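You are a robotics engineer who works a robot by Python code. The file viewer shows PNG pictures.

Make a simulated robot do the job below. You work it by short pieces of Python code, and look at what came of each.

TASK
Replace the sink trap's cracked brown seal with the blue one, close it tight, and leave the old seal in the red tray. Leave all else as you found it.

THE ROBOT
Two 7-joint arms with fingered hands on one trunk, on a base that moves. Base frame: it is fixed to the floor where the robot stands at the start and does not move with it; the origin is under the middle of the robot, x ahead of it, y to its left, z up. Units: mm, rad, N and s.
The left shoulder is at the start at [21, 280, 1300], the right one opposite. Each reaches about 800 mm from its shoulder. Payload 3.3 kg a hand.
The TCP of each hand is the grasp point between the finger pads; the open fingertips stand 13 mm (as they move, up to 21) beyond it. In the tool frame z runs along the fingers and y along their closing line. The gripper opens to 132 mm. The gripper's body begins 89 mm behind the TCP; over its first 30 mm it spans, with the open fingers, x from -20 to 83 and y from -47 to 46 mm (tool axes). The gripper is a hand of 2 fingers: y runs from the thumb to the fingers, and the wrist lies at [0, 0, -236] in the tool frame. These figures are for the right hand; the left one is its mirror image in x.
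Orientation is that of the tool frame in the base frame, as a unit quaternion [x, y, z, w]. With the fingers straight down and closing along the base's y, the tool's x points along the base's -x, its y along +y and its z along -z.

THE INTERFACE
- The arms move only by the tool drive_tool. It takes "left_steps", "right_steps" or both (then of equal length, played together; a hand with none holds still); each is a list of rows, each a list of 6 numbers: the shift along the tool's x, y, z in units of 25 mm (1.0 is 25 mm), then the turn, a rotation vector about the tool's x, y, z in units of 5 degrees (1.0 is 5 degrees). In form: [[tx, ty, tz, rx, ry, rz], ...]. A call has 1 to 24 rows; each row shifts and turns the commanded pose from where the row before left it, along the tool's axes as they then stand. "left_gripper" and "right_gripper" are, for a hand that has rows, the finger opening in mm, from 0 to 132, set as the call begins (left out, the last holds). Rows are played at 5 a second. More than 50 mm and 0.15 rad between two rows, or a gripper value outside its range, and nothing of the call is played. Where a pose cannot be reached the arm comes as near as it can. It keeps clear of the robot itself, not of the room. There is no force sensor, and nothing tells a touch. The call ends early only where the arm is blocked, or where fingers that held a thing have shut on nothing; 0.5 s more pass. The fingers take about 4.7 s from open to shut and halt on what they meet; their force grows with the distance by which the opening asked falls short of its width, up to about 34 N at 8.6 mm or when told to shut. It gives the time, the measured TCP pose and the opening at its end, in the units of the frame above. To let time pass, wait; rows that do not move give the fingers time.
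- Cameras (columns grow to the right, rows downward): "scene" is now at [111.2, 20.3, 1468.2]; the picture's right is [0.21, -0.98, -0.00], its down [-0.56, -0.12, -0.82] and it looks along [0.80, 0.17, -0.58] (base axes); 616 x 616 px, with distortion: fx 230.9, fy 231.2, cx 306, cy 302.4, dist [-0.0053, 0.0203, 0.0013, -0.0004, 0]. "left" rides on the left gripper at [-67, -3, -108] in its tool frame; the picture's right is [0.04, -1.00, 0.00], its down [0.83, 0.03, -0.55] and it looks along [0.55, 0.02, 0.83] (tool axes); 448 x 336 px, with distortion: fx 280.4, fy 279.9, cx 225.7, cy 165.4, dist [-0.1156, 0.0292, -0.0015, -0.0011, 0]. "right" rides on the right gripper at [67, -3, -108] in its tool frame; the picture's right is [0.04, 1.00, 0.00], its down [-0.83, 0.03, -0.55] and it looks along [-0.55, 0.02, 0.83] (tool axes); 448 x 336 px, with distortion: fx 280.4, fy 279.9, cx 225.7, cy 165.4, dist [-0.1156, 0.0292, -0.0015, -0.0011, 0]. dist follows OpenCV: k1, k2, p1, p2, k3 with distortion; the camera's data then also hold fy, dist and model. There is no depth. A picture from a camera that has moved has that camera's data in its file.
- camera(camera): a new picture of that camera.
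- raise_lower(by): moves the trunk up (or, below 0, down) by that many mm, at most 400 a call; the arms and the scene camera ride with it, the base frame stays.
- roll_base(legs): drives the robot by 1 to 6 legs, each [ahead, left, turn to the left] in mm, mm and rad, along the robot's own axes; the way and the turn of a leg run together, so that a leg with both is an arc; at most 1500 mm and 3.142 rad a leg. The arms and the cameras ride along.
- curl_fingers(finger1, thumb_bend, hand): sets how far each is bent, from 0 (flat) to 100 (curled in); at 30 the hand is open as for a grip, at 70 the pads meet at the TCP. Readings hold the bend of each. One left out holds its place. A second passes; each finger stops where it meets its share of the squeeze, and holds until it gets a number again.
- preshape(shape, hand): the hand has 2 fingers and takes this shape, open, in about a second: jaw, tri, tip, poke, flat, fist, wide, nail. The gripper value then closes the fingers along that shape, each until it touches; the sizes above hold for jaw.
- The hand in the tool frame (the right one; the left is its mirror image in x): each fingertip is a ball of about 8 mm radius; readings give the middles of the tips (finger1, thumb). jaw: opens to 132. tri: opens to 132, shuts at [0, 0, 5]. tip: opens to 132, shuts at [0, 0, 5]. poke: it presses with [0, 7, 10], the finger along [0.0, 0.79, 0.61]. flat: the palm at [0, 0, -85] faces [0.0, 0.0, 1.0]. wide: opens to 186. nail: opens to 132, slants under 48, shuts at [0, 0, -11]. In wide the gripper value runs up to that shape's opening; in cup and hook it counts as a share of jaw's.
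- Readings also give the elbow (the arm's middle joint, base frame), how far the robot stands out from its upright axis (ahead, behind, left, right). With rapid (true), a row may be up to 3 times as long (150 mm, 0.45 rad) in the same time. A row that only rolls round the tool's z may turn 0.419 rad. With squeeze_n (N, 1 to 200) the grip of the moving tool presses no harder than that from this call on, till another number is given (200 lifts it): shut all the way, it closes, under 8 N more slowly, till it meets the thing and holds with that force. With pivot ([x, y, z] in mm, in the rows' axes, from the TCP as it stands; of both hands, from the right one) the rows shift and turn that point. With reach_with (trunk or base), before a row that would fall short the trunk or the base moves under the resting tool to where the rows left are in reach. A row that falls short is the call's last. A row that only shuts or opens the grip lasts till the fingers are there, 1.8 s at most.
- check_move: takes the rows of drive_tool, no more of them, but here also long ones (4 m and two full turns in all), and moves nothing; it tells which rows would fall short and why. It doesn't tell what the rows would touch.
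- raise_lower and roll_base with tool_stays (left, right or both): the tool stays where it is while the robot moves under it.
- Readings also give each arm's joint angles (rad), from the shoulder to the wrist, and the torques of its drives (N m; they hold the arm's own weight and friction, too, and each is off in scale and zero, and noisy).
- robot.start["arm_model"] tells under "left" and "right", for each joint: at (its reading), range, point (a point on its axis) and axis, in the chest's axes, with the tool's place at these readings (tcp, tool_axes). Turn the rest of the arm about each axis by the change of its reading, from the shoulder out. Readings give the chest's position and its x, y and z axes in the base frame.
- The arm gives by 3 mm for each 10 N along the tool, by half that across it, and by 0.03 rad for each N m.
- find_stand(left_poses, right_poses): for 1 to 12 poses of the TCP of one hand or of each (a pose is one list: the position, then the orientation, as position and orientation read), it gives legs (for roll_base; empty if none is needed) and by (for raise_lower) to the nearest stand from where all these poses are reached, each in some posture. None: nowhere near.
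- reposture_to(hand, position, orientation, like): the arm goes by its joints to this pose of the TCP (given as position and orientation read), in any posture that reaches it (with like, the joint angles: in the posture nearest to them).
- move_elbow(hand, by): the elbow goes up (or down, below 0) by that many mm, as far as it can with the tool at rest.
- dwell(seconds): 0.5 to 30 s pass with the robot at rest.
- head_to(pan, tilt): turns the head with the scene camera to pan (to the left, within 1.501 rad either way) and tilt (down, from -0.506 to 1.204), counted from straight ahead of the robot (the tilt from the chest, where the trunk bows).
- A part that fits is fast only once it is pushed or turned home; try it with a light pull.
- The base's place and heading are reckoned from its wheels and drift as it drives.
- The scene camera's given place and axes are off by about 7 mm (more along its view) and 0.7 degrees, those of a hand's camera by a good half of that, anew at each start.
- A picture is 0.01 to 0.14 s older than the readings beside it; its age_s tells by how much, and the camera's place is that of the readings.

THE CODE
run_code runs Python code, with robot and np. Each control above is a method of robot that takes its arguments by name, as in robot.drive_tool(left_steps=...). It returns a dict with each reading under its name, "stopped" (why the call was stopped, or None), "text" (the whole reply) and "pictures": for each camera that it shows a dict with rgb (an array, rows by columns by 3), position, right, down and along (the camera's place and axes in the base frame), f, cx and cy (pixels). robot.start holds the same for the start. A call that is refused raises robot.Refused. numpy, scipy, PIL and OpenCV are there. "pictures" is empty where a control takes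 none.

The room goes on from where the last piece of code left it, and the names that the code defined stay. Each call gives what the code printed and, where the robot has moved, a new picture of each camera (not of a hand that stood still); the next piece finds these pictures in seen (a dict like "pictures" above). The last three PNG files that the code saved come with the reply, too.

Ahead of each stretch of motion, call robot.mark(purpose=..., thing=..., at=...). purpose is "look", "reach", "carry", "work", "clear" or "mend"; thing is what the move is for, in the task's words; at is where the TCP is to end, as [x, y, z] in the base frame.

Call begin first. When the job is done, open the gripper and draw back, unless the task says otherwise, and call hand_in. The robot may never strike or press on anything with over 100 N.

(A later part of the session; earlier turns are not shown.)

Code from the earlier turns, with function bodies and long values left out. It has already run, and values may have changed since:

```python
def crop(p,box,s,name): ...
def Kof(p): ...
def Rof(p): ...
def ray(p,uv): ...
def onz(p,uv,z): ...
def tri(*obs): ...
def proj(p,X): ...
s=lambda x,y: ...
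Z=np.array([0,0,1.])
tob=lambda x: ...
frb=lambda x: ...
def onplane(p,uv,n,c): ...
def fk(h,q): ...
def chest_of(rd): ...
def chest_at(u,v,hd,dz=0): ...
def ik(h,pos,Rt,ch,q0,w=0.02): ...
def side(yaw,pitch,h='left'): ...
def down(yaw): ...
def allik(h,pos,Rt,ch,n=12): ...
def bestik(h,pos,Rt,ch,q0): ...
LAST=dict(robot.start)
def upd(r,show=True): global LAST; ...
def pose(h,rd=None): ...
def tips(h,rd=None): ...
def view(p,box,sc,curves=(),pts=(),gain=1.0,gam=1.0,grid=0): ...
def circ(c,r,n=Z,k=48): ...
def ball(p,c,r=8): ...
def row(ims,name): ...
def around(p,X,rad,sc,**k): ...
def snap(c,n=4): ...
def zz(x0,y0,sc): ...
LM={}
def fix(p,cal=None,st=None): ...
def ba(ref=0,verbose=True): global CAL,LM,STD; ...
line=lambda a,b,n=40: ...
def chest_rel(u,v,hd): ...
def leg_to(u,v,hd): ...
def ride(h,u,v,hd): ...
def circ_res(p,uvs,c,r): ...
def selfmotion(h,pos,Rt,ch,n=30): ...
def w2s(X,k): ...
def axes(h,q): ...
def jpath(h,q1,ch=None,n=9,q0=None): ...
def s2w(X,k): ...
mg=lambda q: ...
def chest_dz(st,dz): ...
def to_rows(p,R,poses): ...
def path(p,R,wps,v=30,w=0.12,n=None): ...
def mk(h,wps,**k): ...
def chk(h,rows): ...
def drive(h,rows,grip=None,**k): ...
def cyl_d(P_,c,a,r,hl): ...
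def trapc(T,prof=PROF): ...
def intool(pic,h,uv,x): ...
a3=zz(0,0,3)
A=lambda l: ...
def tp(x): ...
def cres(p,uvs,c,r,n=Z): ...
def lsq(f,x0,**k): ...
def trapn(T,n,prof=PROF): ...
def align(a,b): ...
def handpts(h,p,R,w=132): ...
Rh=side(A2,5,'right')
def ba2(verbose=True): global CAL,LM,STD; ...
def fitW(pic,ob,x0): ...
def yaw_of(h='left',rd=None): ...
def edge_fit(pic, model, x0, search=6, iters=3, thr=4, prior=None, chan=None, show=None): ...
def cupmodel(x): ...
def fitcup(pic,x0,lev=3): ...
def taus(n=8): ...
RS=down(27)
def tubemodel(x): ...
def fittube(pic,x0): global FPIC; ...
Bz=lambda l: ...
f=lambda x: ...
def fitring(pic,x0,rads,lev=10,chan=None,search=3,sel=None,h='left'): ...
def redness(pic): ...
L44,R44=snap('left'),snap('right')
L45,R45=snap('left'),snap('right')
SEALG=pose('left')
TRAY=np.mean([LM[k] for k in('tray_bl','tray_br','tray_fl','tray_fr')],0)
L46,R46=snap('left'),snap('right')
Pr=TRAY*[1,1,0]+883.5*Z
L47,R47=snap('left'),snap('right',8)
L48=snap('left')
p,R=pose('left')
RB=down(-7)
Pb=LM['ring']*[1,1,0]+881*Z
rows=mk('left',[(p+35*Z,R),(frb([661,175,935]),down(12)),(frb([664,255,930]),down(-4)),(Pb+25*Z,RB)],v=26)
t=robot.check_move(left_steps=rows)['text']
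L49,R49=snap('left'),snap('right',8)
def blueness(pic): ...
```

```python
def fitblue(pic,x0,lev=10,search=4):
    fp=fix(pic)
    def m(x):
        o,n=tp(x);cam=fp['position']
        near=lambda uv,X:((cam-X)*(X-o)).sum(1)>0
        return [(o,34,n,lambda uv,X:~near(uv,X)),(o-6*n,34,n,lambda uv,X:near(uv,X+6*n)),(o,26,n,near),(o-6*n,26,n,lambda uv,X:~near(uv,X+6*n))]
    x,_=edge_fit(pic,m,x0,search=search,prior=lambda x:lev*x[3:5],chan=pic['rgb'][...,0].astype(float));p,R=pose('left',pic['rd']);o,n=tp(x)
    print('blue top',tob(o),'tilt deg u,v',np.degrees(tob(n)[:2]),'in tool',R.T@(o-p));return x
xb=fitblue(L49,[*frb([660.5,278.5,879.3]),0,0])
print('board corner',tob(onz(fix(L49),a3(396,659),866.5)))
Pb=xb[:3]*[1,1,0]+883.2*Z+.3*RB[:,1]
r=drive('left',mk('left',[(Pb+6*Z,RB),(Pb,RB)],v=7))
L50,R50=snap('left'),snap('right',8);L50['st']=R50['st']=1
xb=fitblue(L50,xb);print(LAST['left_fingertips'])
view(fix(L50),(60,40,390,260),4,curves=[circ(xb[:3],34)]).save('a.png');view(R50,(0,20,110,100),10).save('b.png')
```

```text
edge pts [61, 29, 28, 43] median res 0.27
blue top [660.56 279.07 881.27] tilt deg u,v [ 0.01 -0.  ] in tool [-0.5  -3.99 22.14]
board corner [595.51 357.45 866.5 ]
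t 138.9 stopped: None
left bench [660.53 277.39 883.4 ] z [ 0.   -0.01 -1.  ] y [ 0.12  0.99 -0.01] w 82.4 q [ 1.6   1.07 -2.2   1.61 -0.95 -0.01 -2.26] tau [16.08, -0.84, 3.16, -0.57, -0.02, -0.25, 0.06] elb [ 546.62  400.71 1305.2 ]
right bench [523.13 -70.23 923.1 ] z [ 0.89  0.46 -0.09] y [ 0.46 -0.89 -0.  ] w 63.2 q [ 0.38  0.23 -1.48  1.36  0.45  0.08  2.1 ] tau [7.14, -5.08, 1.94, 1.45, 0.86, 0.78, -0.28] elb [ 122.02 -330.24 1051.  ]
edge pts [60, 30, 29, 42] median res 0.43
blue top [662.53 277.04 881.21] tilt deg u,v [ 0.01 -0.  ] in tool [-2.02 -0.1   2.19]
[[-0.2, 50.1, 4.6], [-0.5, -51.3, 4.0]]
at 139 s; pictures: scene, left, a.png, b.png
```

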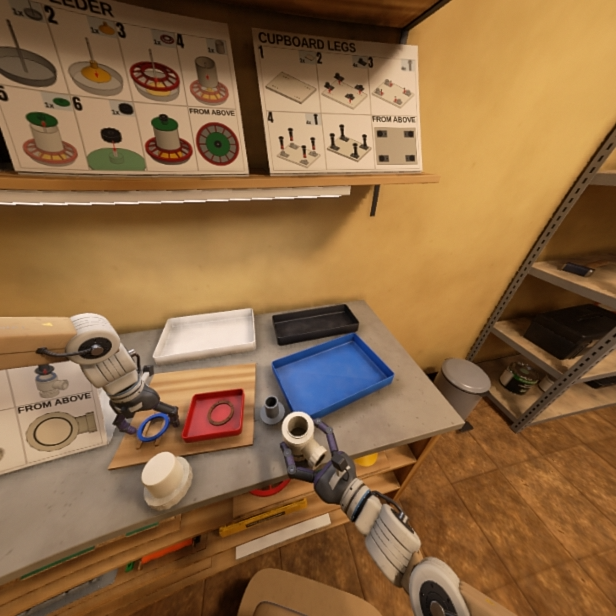

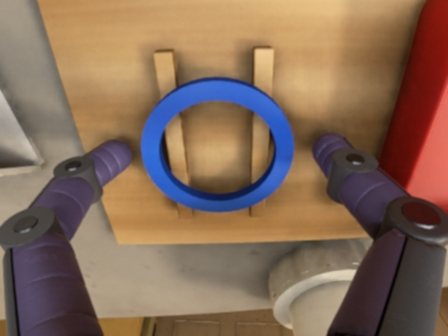

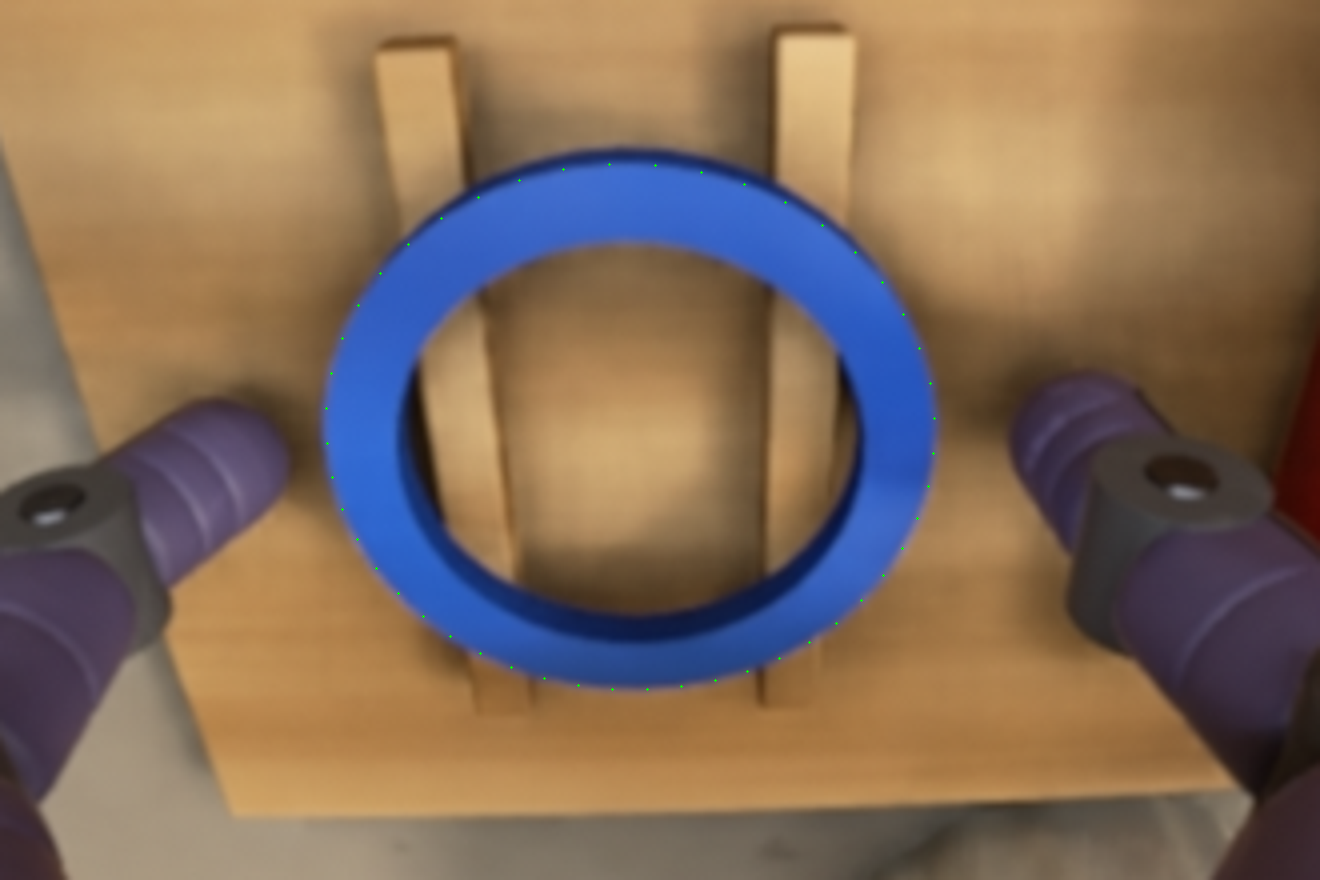

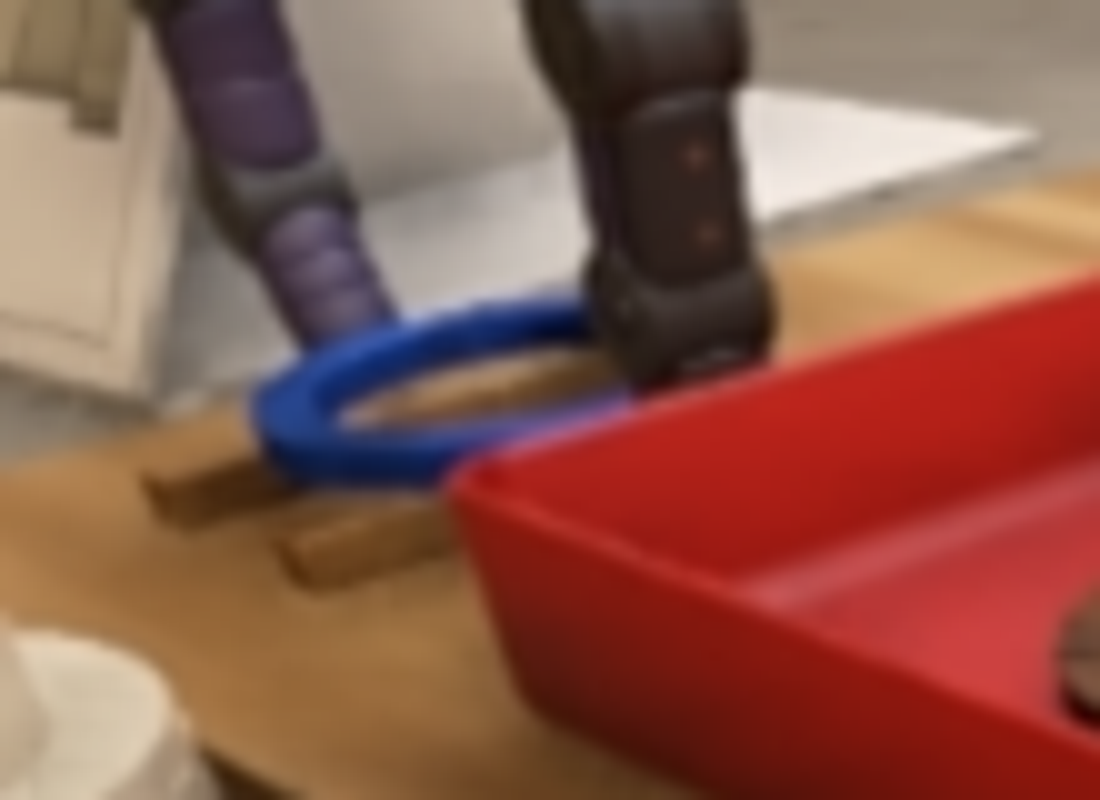

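```python
r=drive('left',[[-1.4/25,1.8/25,0,0,0,0]])
r=drive('left',[[0]*6]*2,0,squeeze_n=8)
L51=snap('left');L51['st']=1;print(LAST['left_fingertips'])
robot.mark(purpose='carry',thing="blue seal",at=SEALG[0].tolist())
r=drive('left',[[0,0,-a/25,0,0,0] for a in (4,8,12)])
L52=snap('left');L52['st']=1
xb1=fitblue(L51,xb,lev=.3);xb2=fitblue(L52,xb1+[0,0,24,0,0],lev=.05)
row([view(a,(80,20,390,240),2.2,gam=.8) for a in (L51,L52)],'b.png')
```

```text
t 139.5 stopped: None
left bench [663.64 279.24 883.8 ] z [ 0.   -0.01 -1.  ] y [ 0.12  0.99 -0.01] w 82.4 q [ 1.56  1.08 -2.13  1.59 -0.99 -0.02 -2.29] tau [15.96, -0.43, 3.18, -0.48, -0.02, -0.23, 0.02] elb [ 543.96  404.83 1304.  ]
right bench [523.13 -70.23 923.1 ] z [ 0.89  0.45 -0.09] y [ 0.45 -0.89 -0.  ] w 63.2 q [ 0.38  0.23 -1.48  1.37  0.45  0.08  2.1 ] tau [7.21, -4.31, 1.75, 1.92, 0.71, 0.61, -0.23] elb [ 118.57 -329.48 1049.7 ]
t 141.8 stopped: None
left bench [663.74 279.26 884.1 ] z [ 0.   -0.01 -1.  ] y [ 0.12  0.99 -0.01] w 62.7 q [ 1.56  1.08 -2.13  1.59 -0.99 -0.02 -2.29] tau [15.17, -0.87, 3.11, -1.29, 0.05, -0.08, 0.0] elb [ 543.96  404.83 1304.  ]
right bench [523.16 -70.33 923.  ] z [ 0.89  0.45 -0.09] y [ 0.45 -0.89 -0.01] w 63.2 q [ 0.38  0.23 -1.48  1.37  0.45  0.08  2.1 ] tau [7.13, -5.62, 1.73, 2.0, 0.89, 0.73, -0.25] elb [ 118.57 -329.48 1049.7 ]
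[[0.2, 34.2, 5.6], [-0.4, -45.8, 5.5]]
t 142.8 stopped: None
left bench [663.87 278.47 906.9 ] z [ 0.   -0.01 -1.  ] y [ 0.12  0.99 -0.01] w 62.7 q [ 1.62  1.11 -2.11  1.64 -1.06 -0.02 -2.27] tau [15.02, -1.71, 3.82, -1.23, -0.05, -0.01, -0.03] elb [ 541.48  412.24 1313.  ]
right bench [523.16 -70.33 923.  ] z [ 0.89  0.45 -0.09] y [ 0.45 -0.89 -0.01] w 63.2 q [ 0.38  0.23 -1.48  1.37  0.45  0.08  2.1 ] tau [6.82, -5.0, 2.2, 1.84, 0.84, 0.6, -0.2] elb [ 118.57 -329.48 1049.7 ]
edge pts [25, 6, 7, 13] median res 0.54
blue top [661.06 277.84 878.69] tilt deg u,v [-0.65 -0.92] in tool [ 2.5  -1.69  5.41]
edge pts [21, 9, 7, 11] median res 0.60
blue top [659.09 276.57 899.32] tilt deg u,v [-1.16 -5.32] in tool [ 4.55 -2.39  7.58]
at 143 s; pictures: scene, left, b.png
```

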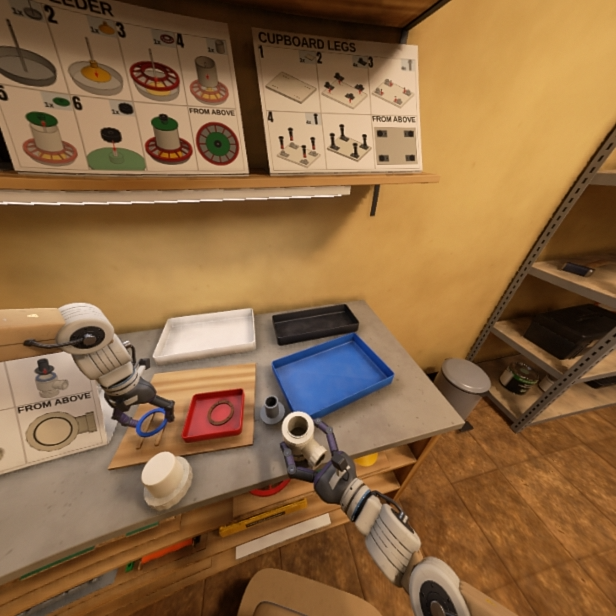

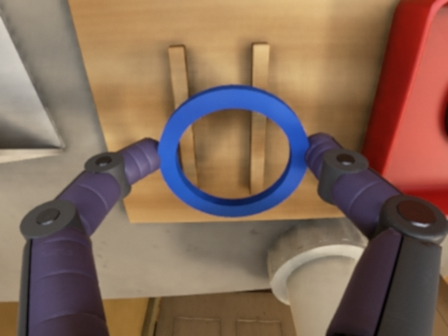

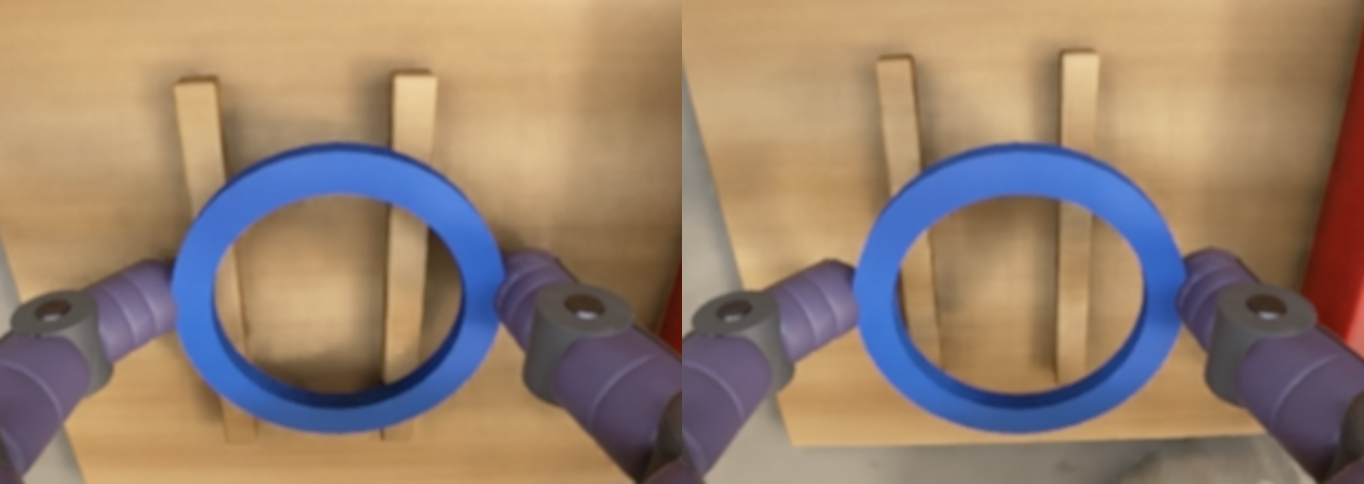

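```python
p,R=pose('left')
xb2=fitblue(L52,[*(p+R@[1,-7,2.5]),0,0],lev=1,search=5);xb2=fitblue(L52,xb2,lev=.05,search=2.5)
bt=R.T@(xb2[:3]-p)
LIP=frb([524.9,-69.7,0])
Ph_=LIP+974*Z-RS@bt
print(tob(Ph_))
rows=mk('left',[(frb([655,255,950]),down(-3)),(frb([600,110,1000]),down(12)),(frb([540,-30,1003]),down(24)),(Ph_+14*Z,RS),(Ph_,RS)],v=28)
t=robot.check_move(left_steps=rows)['text'];print(len(rows),t)
if 'every row' in t: r=drive('left',rows)
L53,R53=snap('left',6),snap('right',6);L53['st']=R53['st']=1
print(LAST['left_fingertips'])
view(L53,(100,30,360,230),5).save('a.png');view(R53,(100,0,360,180),5).save('b.png')
```

```text
edge pts [55, 29, 32, 51] median res 0.49
blue top [660.24 272.5  905.44] tilt deg u,v [1.03 0.25] in tool [ 2.91 -6.34  1.5 ]
edge pts [55, 29, 32, 51] median res 0.49
blue top [660.23 272.51 905.39] tilt deg u,v [1.12 0.21] in tool [ 2.93 -6.33  1.55]
[524.63 -62.73 975.55]
16 every row is in reach
left fingertips at the last pose, as now bent (base frame): [[479.0, -172.0, 968.0], [494.0, -251.0, 969.0]]
t 146.5 stopped: None
left bench [522.99 -63.3  972.  ] z [-0.    0.01 -1.  ] y [-0.45  0.89  0.01] w 62.7 q [ 1.72  0.09 -1.97  1.62 -1.19  0.13 -0.68] tau [21.3, -0.2, 3.57, -1.13, 0.04, -0.23, 0.05] elb [ 550.51  122.56 1352.1 ]
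right bench [522.04 -70.76 924.  ] z [ 0.89  0.45 -0.09] y [ 0.45 -0.89 -0.01] w 63.2 q [ 0.38  0.23 -1.48  1.36  0.45  0.08  2.1 ] tau [6.33, -5.9, 1.66, 1.81, 0.72, 1.07, -0.16] elb [ 122.65 -327.76 1053.8 ]
[[0.2, 34.2, 5.6], [-0.4, -46.2, 3.8]]
at 146 s; pictures: scene, left, a.png, b.png
```

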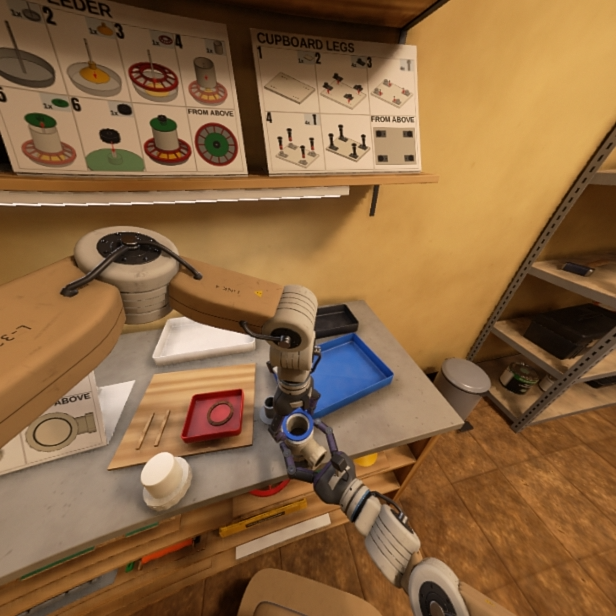

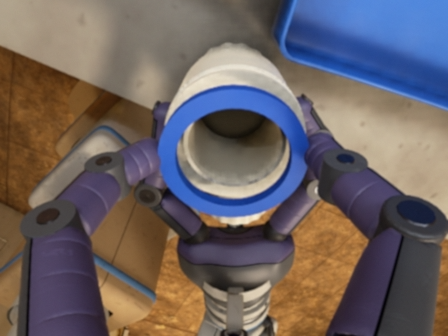

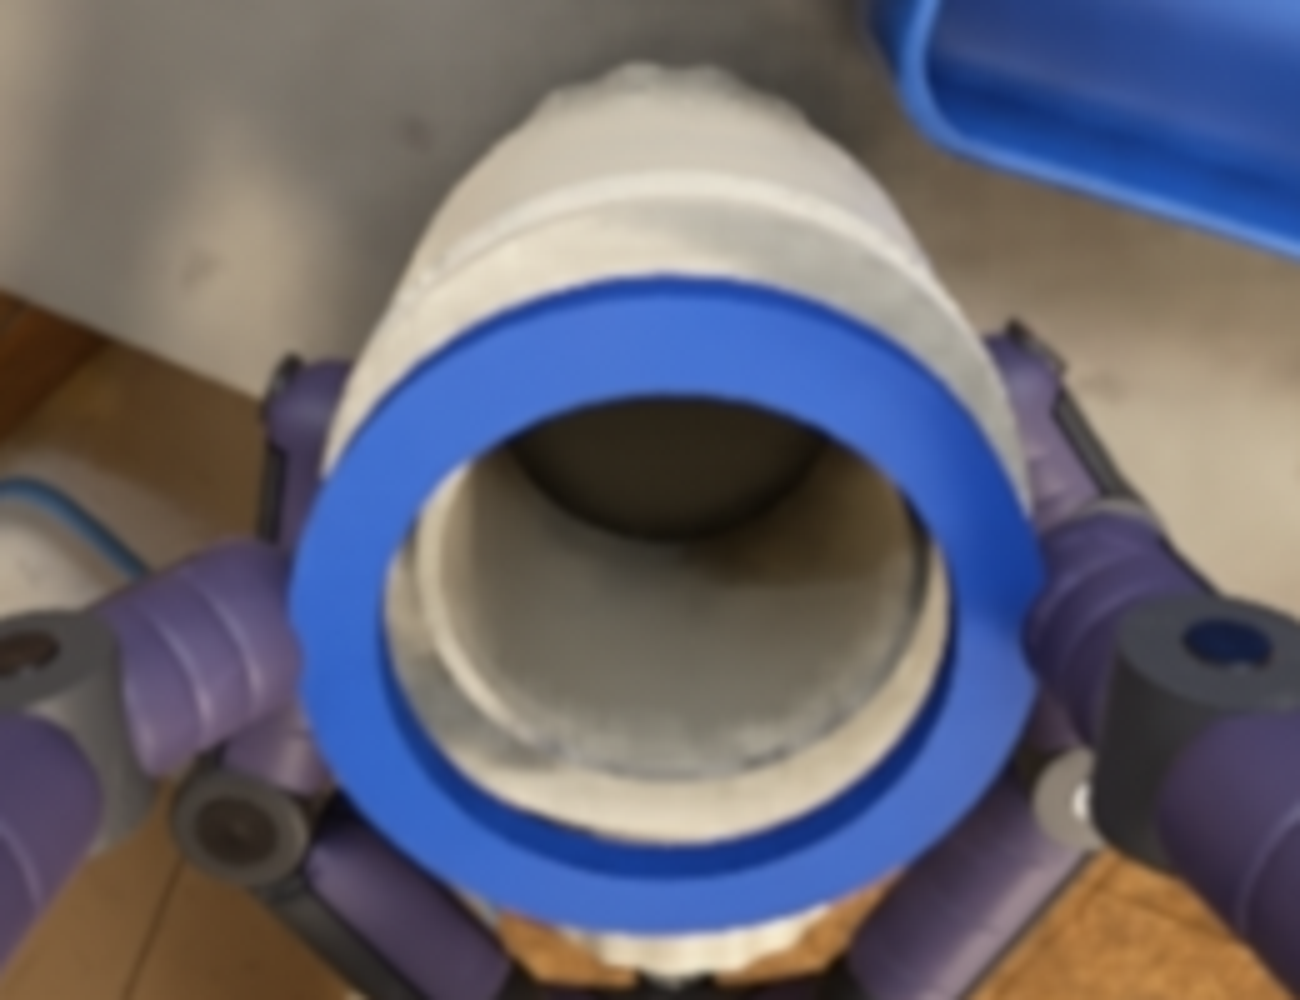

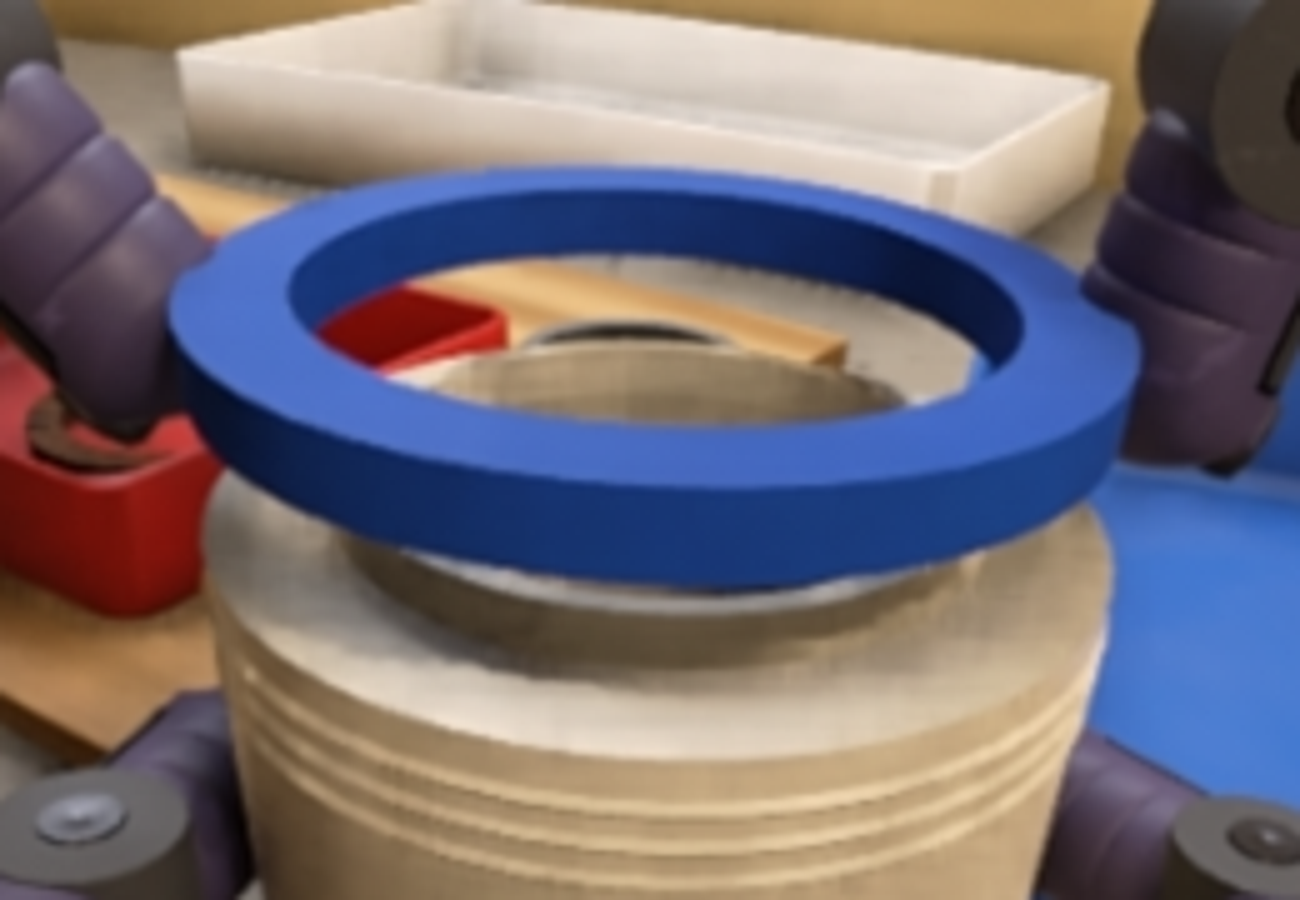

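```python
def bodyR(x):
    o,n=tp(x);return [(o,35.2,n,None),(o+x[5]*n,x[6],n,None),(o+x[5]*n,x[7],n,lambda uv,X:uv[:,1]>100)]
xb47,_=edge_fit(R47,bodyR,[*frb([522.9,-70.1,952.9]),0,0,4.2,22.8,25.3],search=2.5,thr=2.5)
print(tob(xb47[:3]),np.degrees(tob(tp(xb47)[1]))[:2],xb47[5:])
def carry_cam(x,a,b):
    fa,fb=fix(a),fix(b);o,n=tp(x);M=Rof(fb)@Rof(fa).T;n=M@n
    return np.r_[fb['position']+M@(o-fa['position']),-100*n[1],100*n[0]]
def blueR(pic,x0):
    cam=fix(pic)['position']
    def m(x):
        o,n=tp(x);near=lambda uv,X:((cam-X)*(X-o)).sum(1)>0;side_=lambda X:np.abs((X-o)@Rh[:,2])>9
        return [(o,34,n,lambda uv,X:side_(X)),(o-6*n,34,n,lambda uv,X:near(uv,X+6*n)),(o,26,n,None),(o-6*n,26,n,lambda uv,X:(X-o)@Rh[:,2]>8)]
    x,_=edge_fit(pic,m,x0,search=5);return x,m
def rimL(pic,x0):
    m=lambda x:[(x[:3],35.2,Z,lambda uv,X:(X-x[:3])@RS[:,0]<-8)]
    return m
xbody=carry_cam(xb47,R47,R53)
xr,m=blueR(R53,xbody+[0,0,14,0,0])
o,n=tp(xr);ob_,nb=tp(xbody);print('R cam: seal top - seat, tool axes',RS.T@(o-ob_),'tilt',np.degrees(RS.T@(n-nb))[:2])
xo,_=blueR(R44,carry_cam(xb47,R47,R44)+[0,0,6,0,0]);xq=carry_cam(xb47,R47,R44);print('old seal ref',RS.T@(xo[:3]-xq[:3]),np.degrees(RS.T@(tp(xo)[1]-tp(xq)[1]))[:2])
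view(fix(R53),(100,0,360,180),5,curves=[circ(c,r_,n_,90) for c,r_,n_,_ in m(xr)+bodyR(np.r_[xbody,xb47[5:]])]).save('b.png')
p,R=pose('left');xl=fitblue(L53,[*(p+R@bt),0,0],lev=.1)
z5=zz(100,30,5);C=lambda l:[z5(*a) for a in l];FL=fix(L53)
rim=C([(330,460),(365,365),(450,268),(560,212),(680,195),(800,215),(900,272),(985,370),(1025,480)]);lip=C([(414,560),(430,650),(490,722),(590,772),(680,782),(780,760),(860,710),(915,635),(932,560)])
r=lsq(lambda x:np.r_[cres(FL,rim,x,35.2),cres(FL,lip,x+xb47[5]*Z,xb47[7])],LIP+955.5*Z);print('L cam seat',tob(r.x),np.abs(r.fun).max(),'seal top - seat',RS.T@(xl[:3]-r.x))
```

```text
edge pts [86, 76, 35] median res 0.01
[522.33 -69.38 953.77] [-0.14  0.02] [ 3.82 22.7  24.88]
edge pts [37, 13, 19, 13] median res 0.41
R cam: seal top - seat, tool axes [ -3.37  -0.46 -12.5 ] tilt [ 2.69 -0.8 ]
edge pts [70, 36, 79, 3] median res 0.25
old seal ref [-0.95 -0.3  -5.22] [-0.11  0.03]
edge pts [45, 30, 29, 56] median res 0.48
blue top [523.36 -70.21 972.62] tilt deg u,v [-0.28 -0.33] in tool [ 2.77 -6.34 -0.68]
L cam seat [525.7  -69.73 956.67] 1.7563339640381976 seal top - seat [  2.3    0.64 -15.96]
at 146 s; pictures: b.png
```

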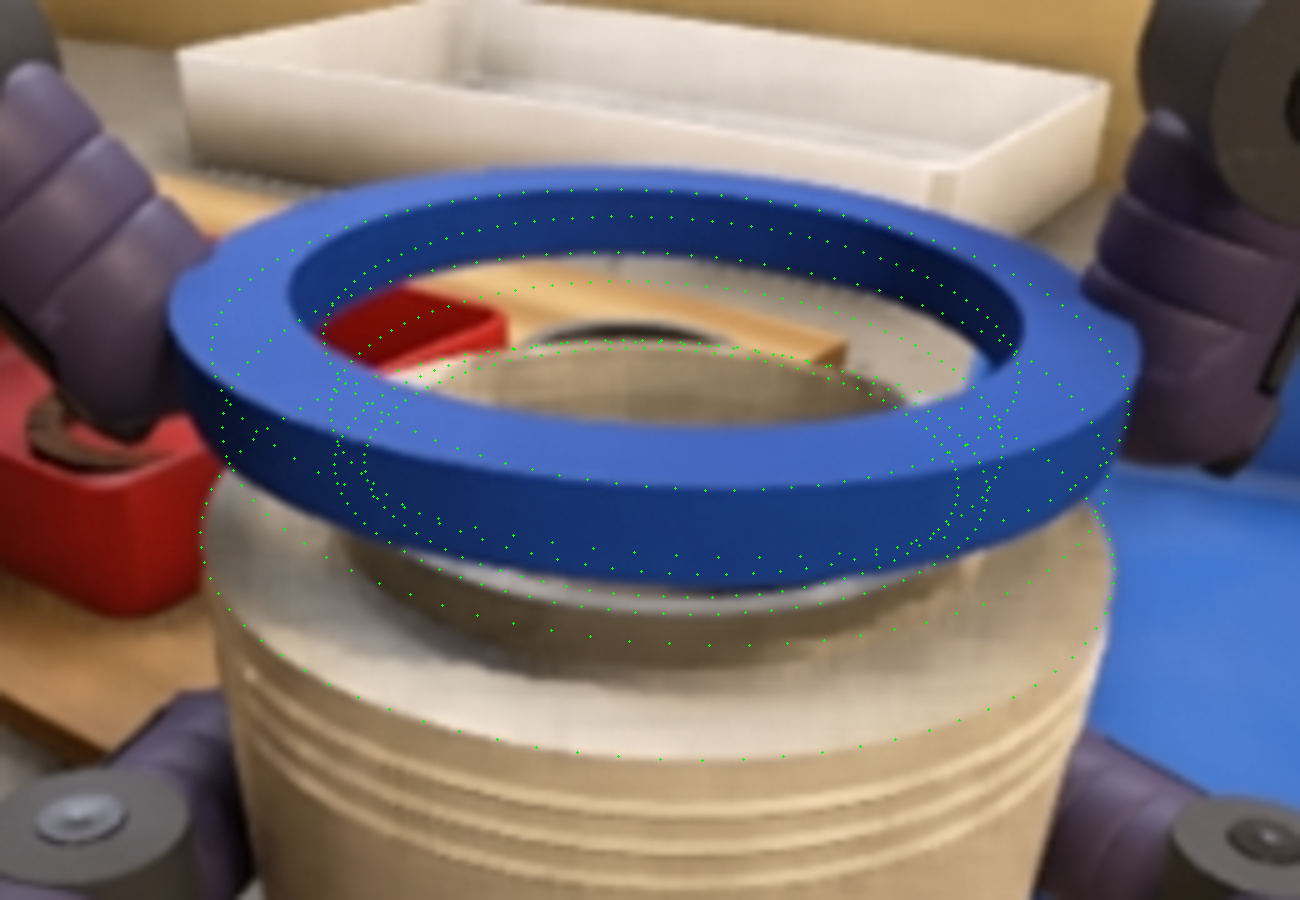

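```python
cam47=fix(R47)['position'];k=35.55/35.2
xb47s=np.r_[cam47+(xb47[:3]-cam47)*k,xb47[3:5],xb47[5:]*k]
def relR(pic,guess,name='b.png'):
    xbody=carry_cam(xb47s,R47,pic);xr,m=blueR(pic,xbody+np.r_[RS@guess,0,0]);xr,m=blueR(pic,xr)
    o,n=tp(xr);ob_,nb=tp(xbody);e=RS.T@(o-ob_);print('R cam: seal top - seat, tool axes',e,'tilt',np.degrees(RS.T@(n-nb))[:2])
    view(fix(pic),(100,0,360,180),5,curves=[circ(c,r_,n_,90) for c,r_,n_,_ in m(xr)]+[circ(ob_,35.55,nb,90)]).save(name);return e
relR(R44,np.array([0,-.3,-5.8]),'a.png')
e=relR(R53,np.array([2,.6,-15.5]))
r=lsq(lambda x:np.r_[cres(FL,rim,x,35.55),cres(FL,lip,x+3.9*Z,25.15)],LIP+955.5*Z);print('L cam: seal top - seat',RS.T@(xl[:3]-r.x))
```

```text
edge pts [70, 36, 79, 2] median res 0.24
edge pts [69, 36, 79, 2] median res 0.27
R cam: seal top - seat, tool axes [-0.01 -0.28 -5.65] tilt [-0.08  0.03]
edge pts [39, 22, 33, 17] median res 0.39
edge pts [73, 32, 89, 37] median res 0.23
R cam: seal top - seat, tool axes [  0.97   1.   -17.33] tilt [ 0.26 -0.39]
L cam: seal top - seat [  1.63   0.64 -17.26]
at 146 s; pictures: a.png, b.png
```

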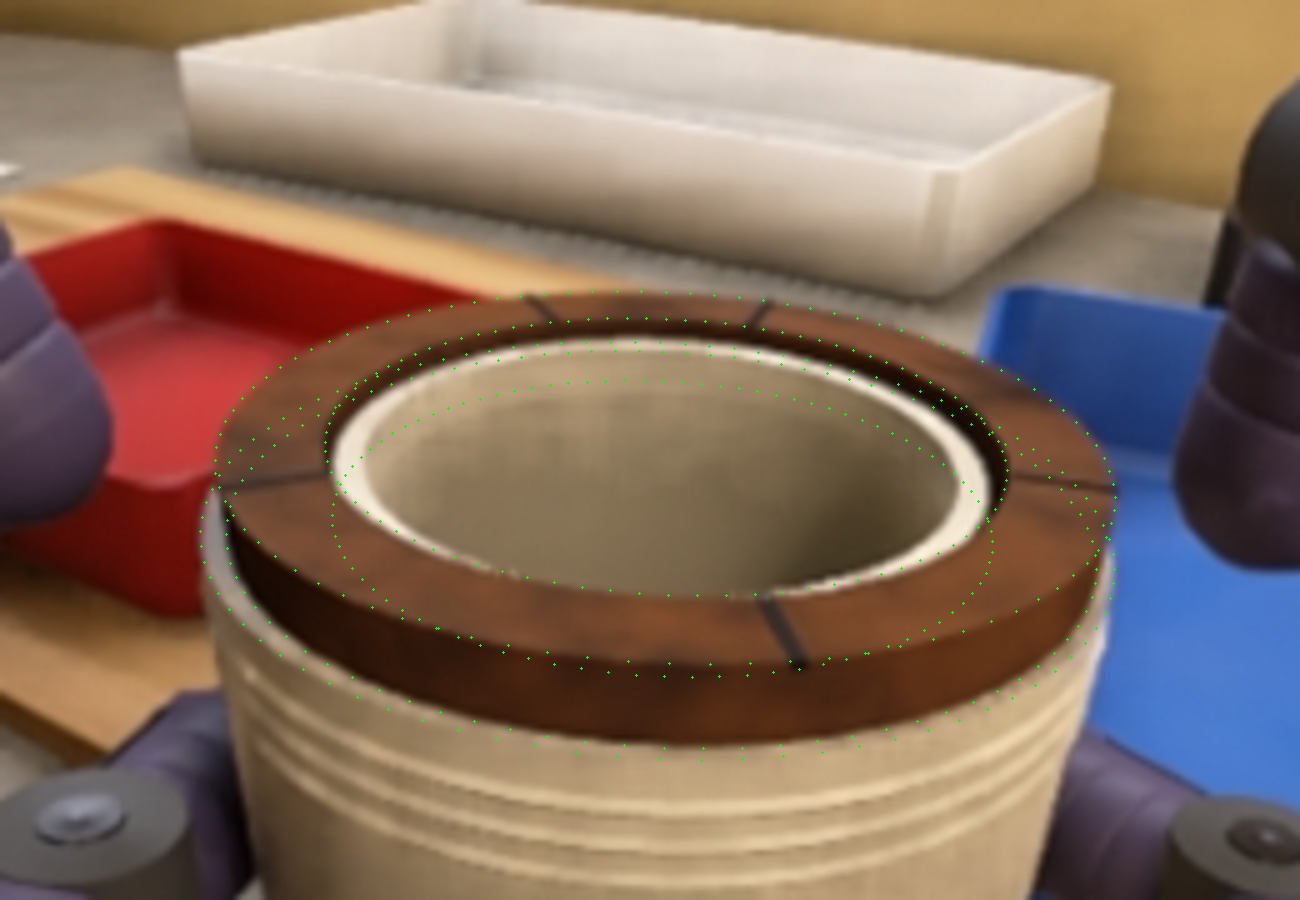

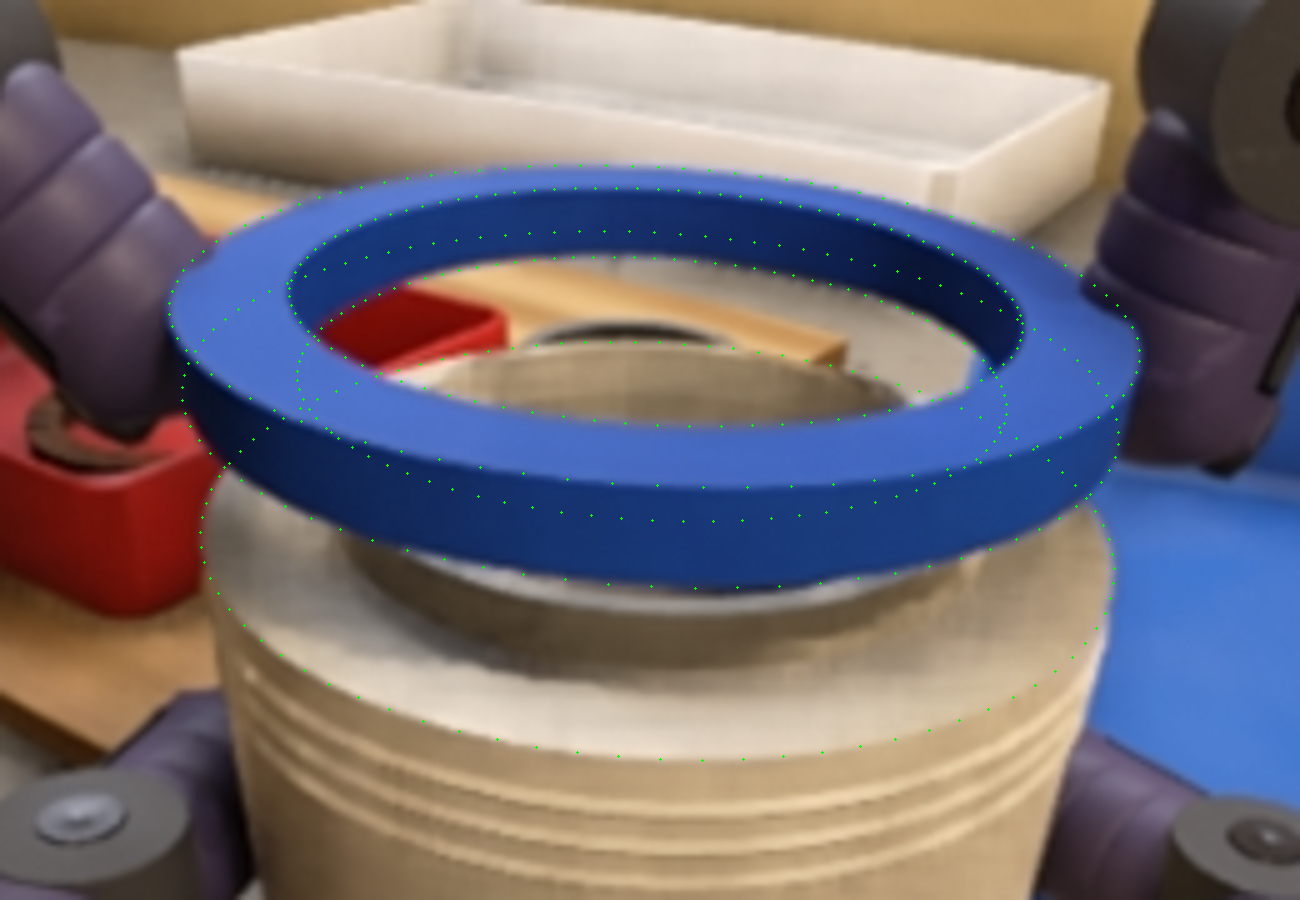

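```python
r=drive('left',[[-.7/25,-.45/25,3/25,0,0,0],[-.5/25,-.35/25,2.3/25,0,0,0]])
L54,R54=snap('left',6),snap('right',6);L54['st']=R54['st']=1
e=relR(R54,np.array([0,0,-12]));print(LAST['left_fingertips'])
view(L54,(100,30,360,230),5).save('a.png')
```

```text
t 147.9 stopped: None
left bench [524.24 -61.16 967.2 ] z [-0.    0.01 -1.  ] y [-0.45  0.89  0.01] w 62.7 q [ 1.71  0.09 -1.98  1.61 -1.18  0.12 -0.69] tau [20.71, -0.49, 3.35, -1.28, 0.0, -0.18, 0.02] elb [ 555.54  122.47 1349.6 ]
right bench [522.01 -70.66 924.  ] z [ 0.89  0.45 -0.09] y [ 0.45 -0.89 -0.01] w 63.2 q [ 0.38  0.23 -1.48  1.36  0.45  0.08  2.1 ] tau [6.93, -5.46, 1.6, 2.11, 0.76, 0.95, -0.17] elb [ 122.65 -327.76 1053.8 ]
edge pts [73, 35, 90, 31] median res 0.23
edge pts [73, 35, 90, 31] median res 0.22
R cam: seal top - seat, tool axes [ -1.32   1.31 -11.55] tilt [ 0.27 -0.07]
[[0.2, 34.2, 5.6], [-0.4, -46.2, 3.8]]
at 148 s; pictures: scene, left, b.png, a.png
```

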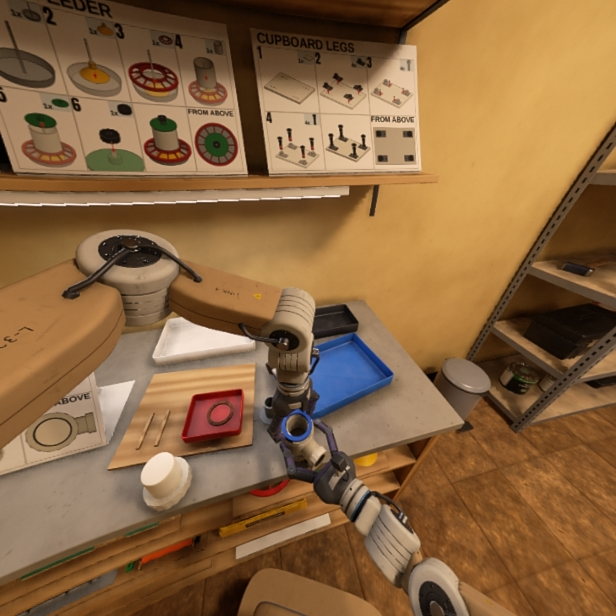

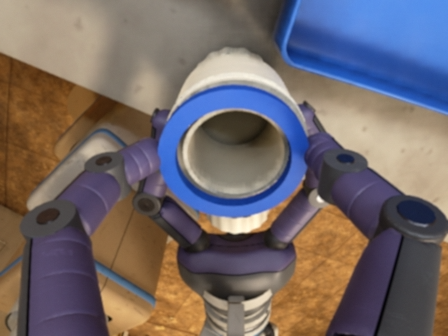

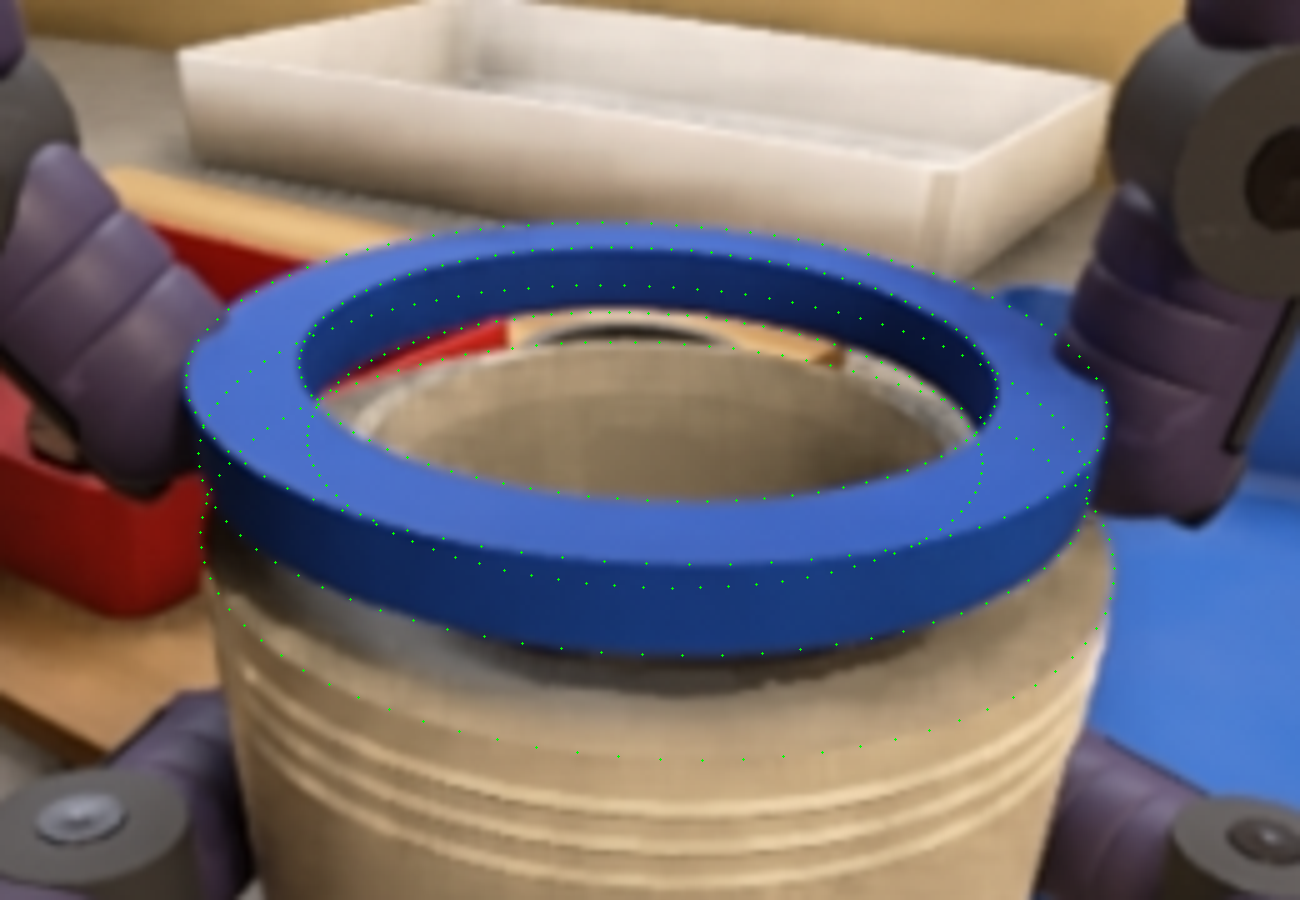

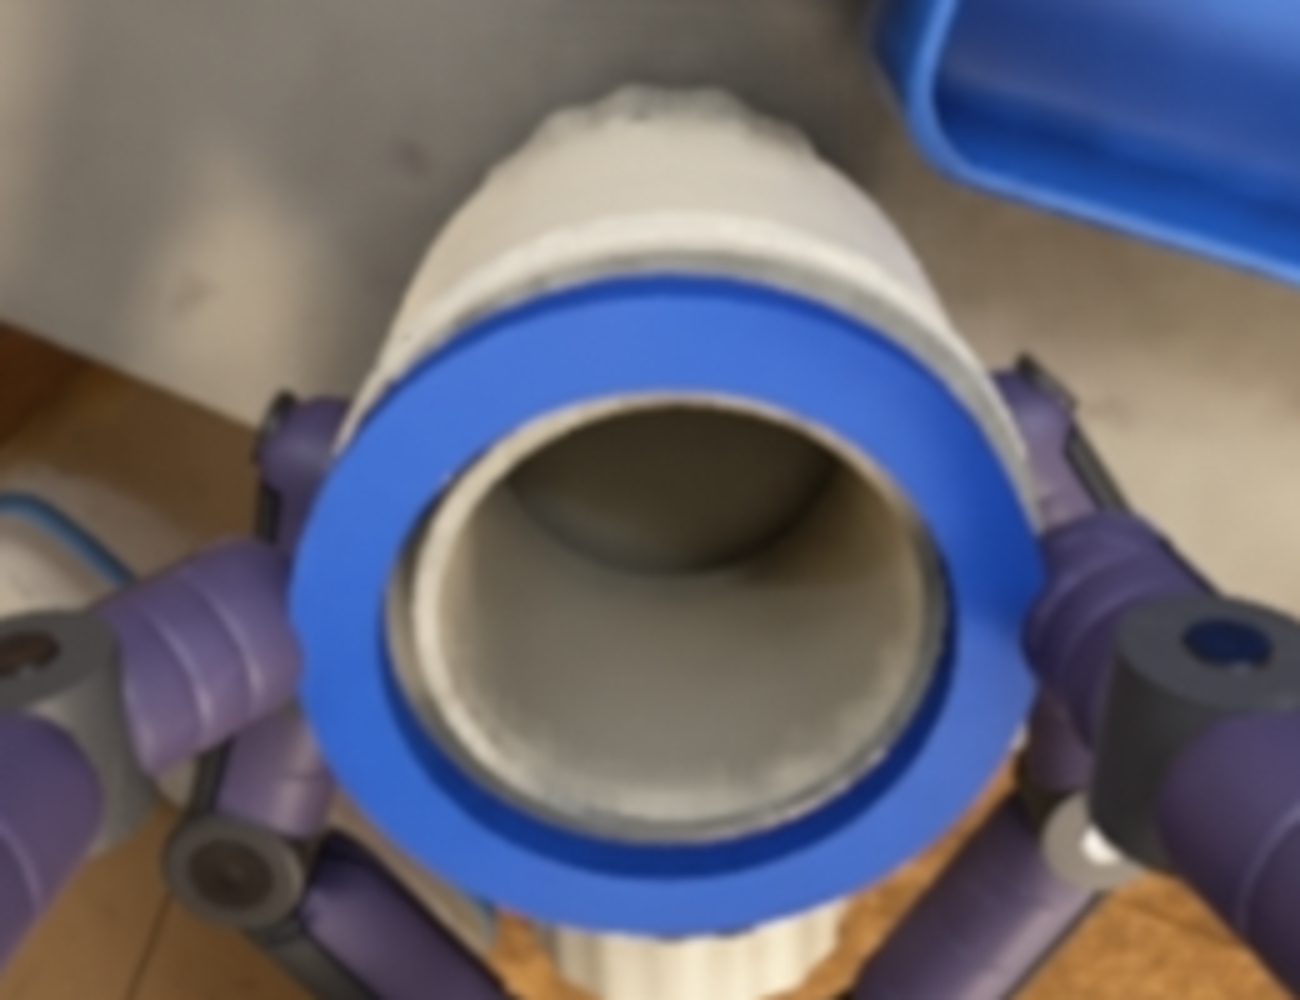

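```python
r=drive('left',[[.8/25,-1.0/25,.3/25,0,0,0]])
L55,R55=snap('left',6),snap('right',6);L55['st']=R55['st']=1
e=relR(R55,np.array([0,0,-11.2]));print(LAST['left_fingertips'])
view(L55,(100,30,360,230),5).save('a.png')
```

```text
t 148.4 stopped: None
left bench [524.7  -63.11 967.7 ] z [-0.    0.01 -1.  ] y [-0.45  0.89  0.01] w 62.7 q [ 1.71  0.09 -1.98  1.61 -1.18  0.12 -0.69] tau [20.26, -0.91, 3.48, -1.56, -0.09, -0.11, 0.04] elb [ 550.69  123.03 1349.1 ]
right bench [522.01 -70.66 924.  ] z [ 0.89  0.45 -0.09] y [ 0.45 -0.89 -0.01] w 63.2 q [ 0.38  0.23 -1.48  1.36  0.45  0.08  2.1 ] tau [6.39, -7.24, 1.87, 1.87, 0.7, 0.97, -0.17] elb [ 122.65 -327.76 1053.8 ]
edge pts [72, 34, 90, 34] median res 0.24
edge pts [72, 34, 90, 34] median res 0.23
R cam: seal top - seat, tool axes [ -1.08   0.76 -11.27] tilt [ 0.21 -0.11]
[[0.2, 34.2, 5.6], [-0.4, -46.2, 3.8]]
at 148 s; pictures: scene, b.png, a.png
```

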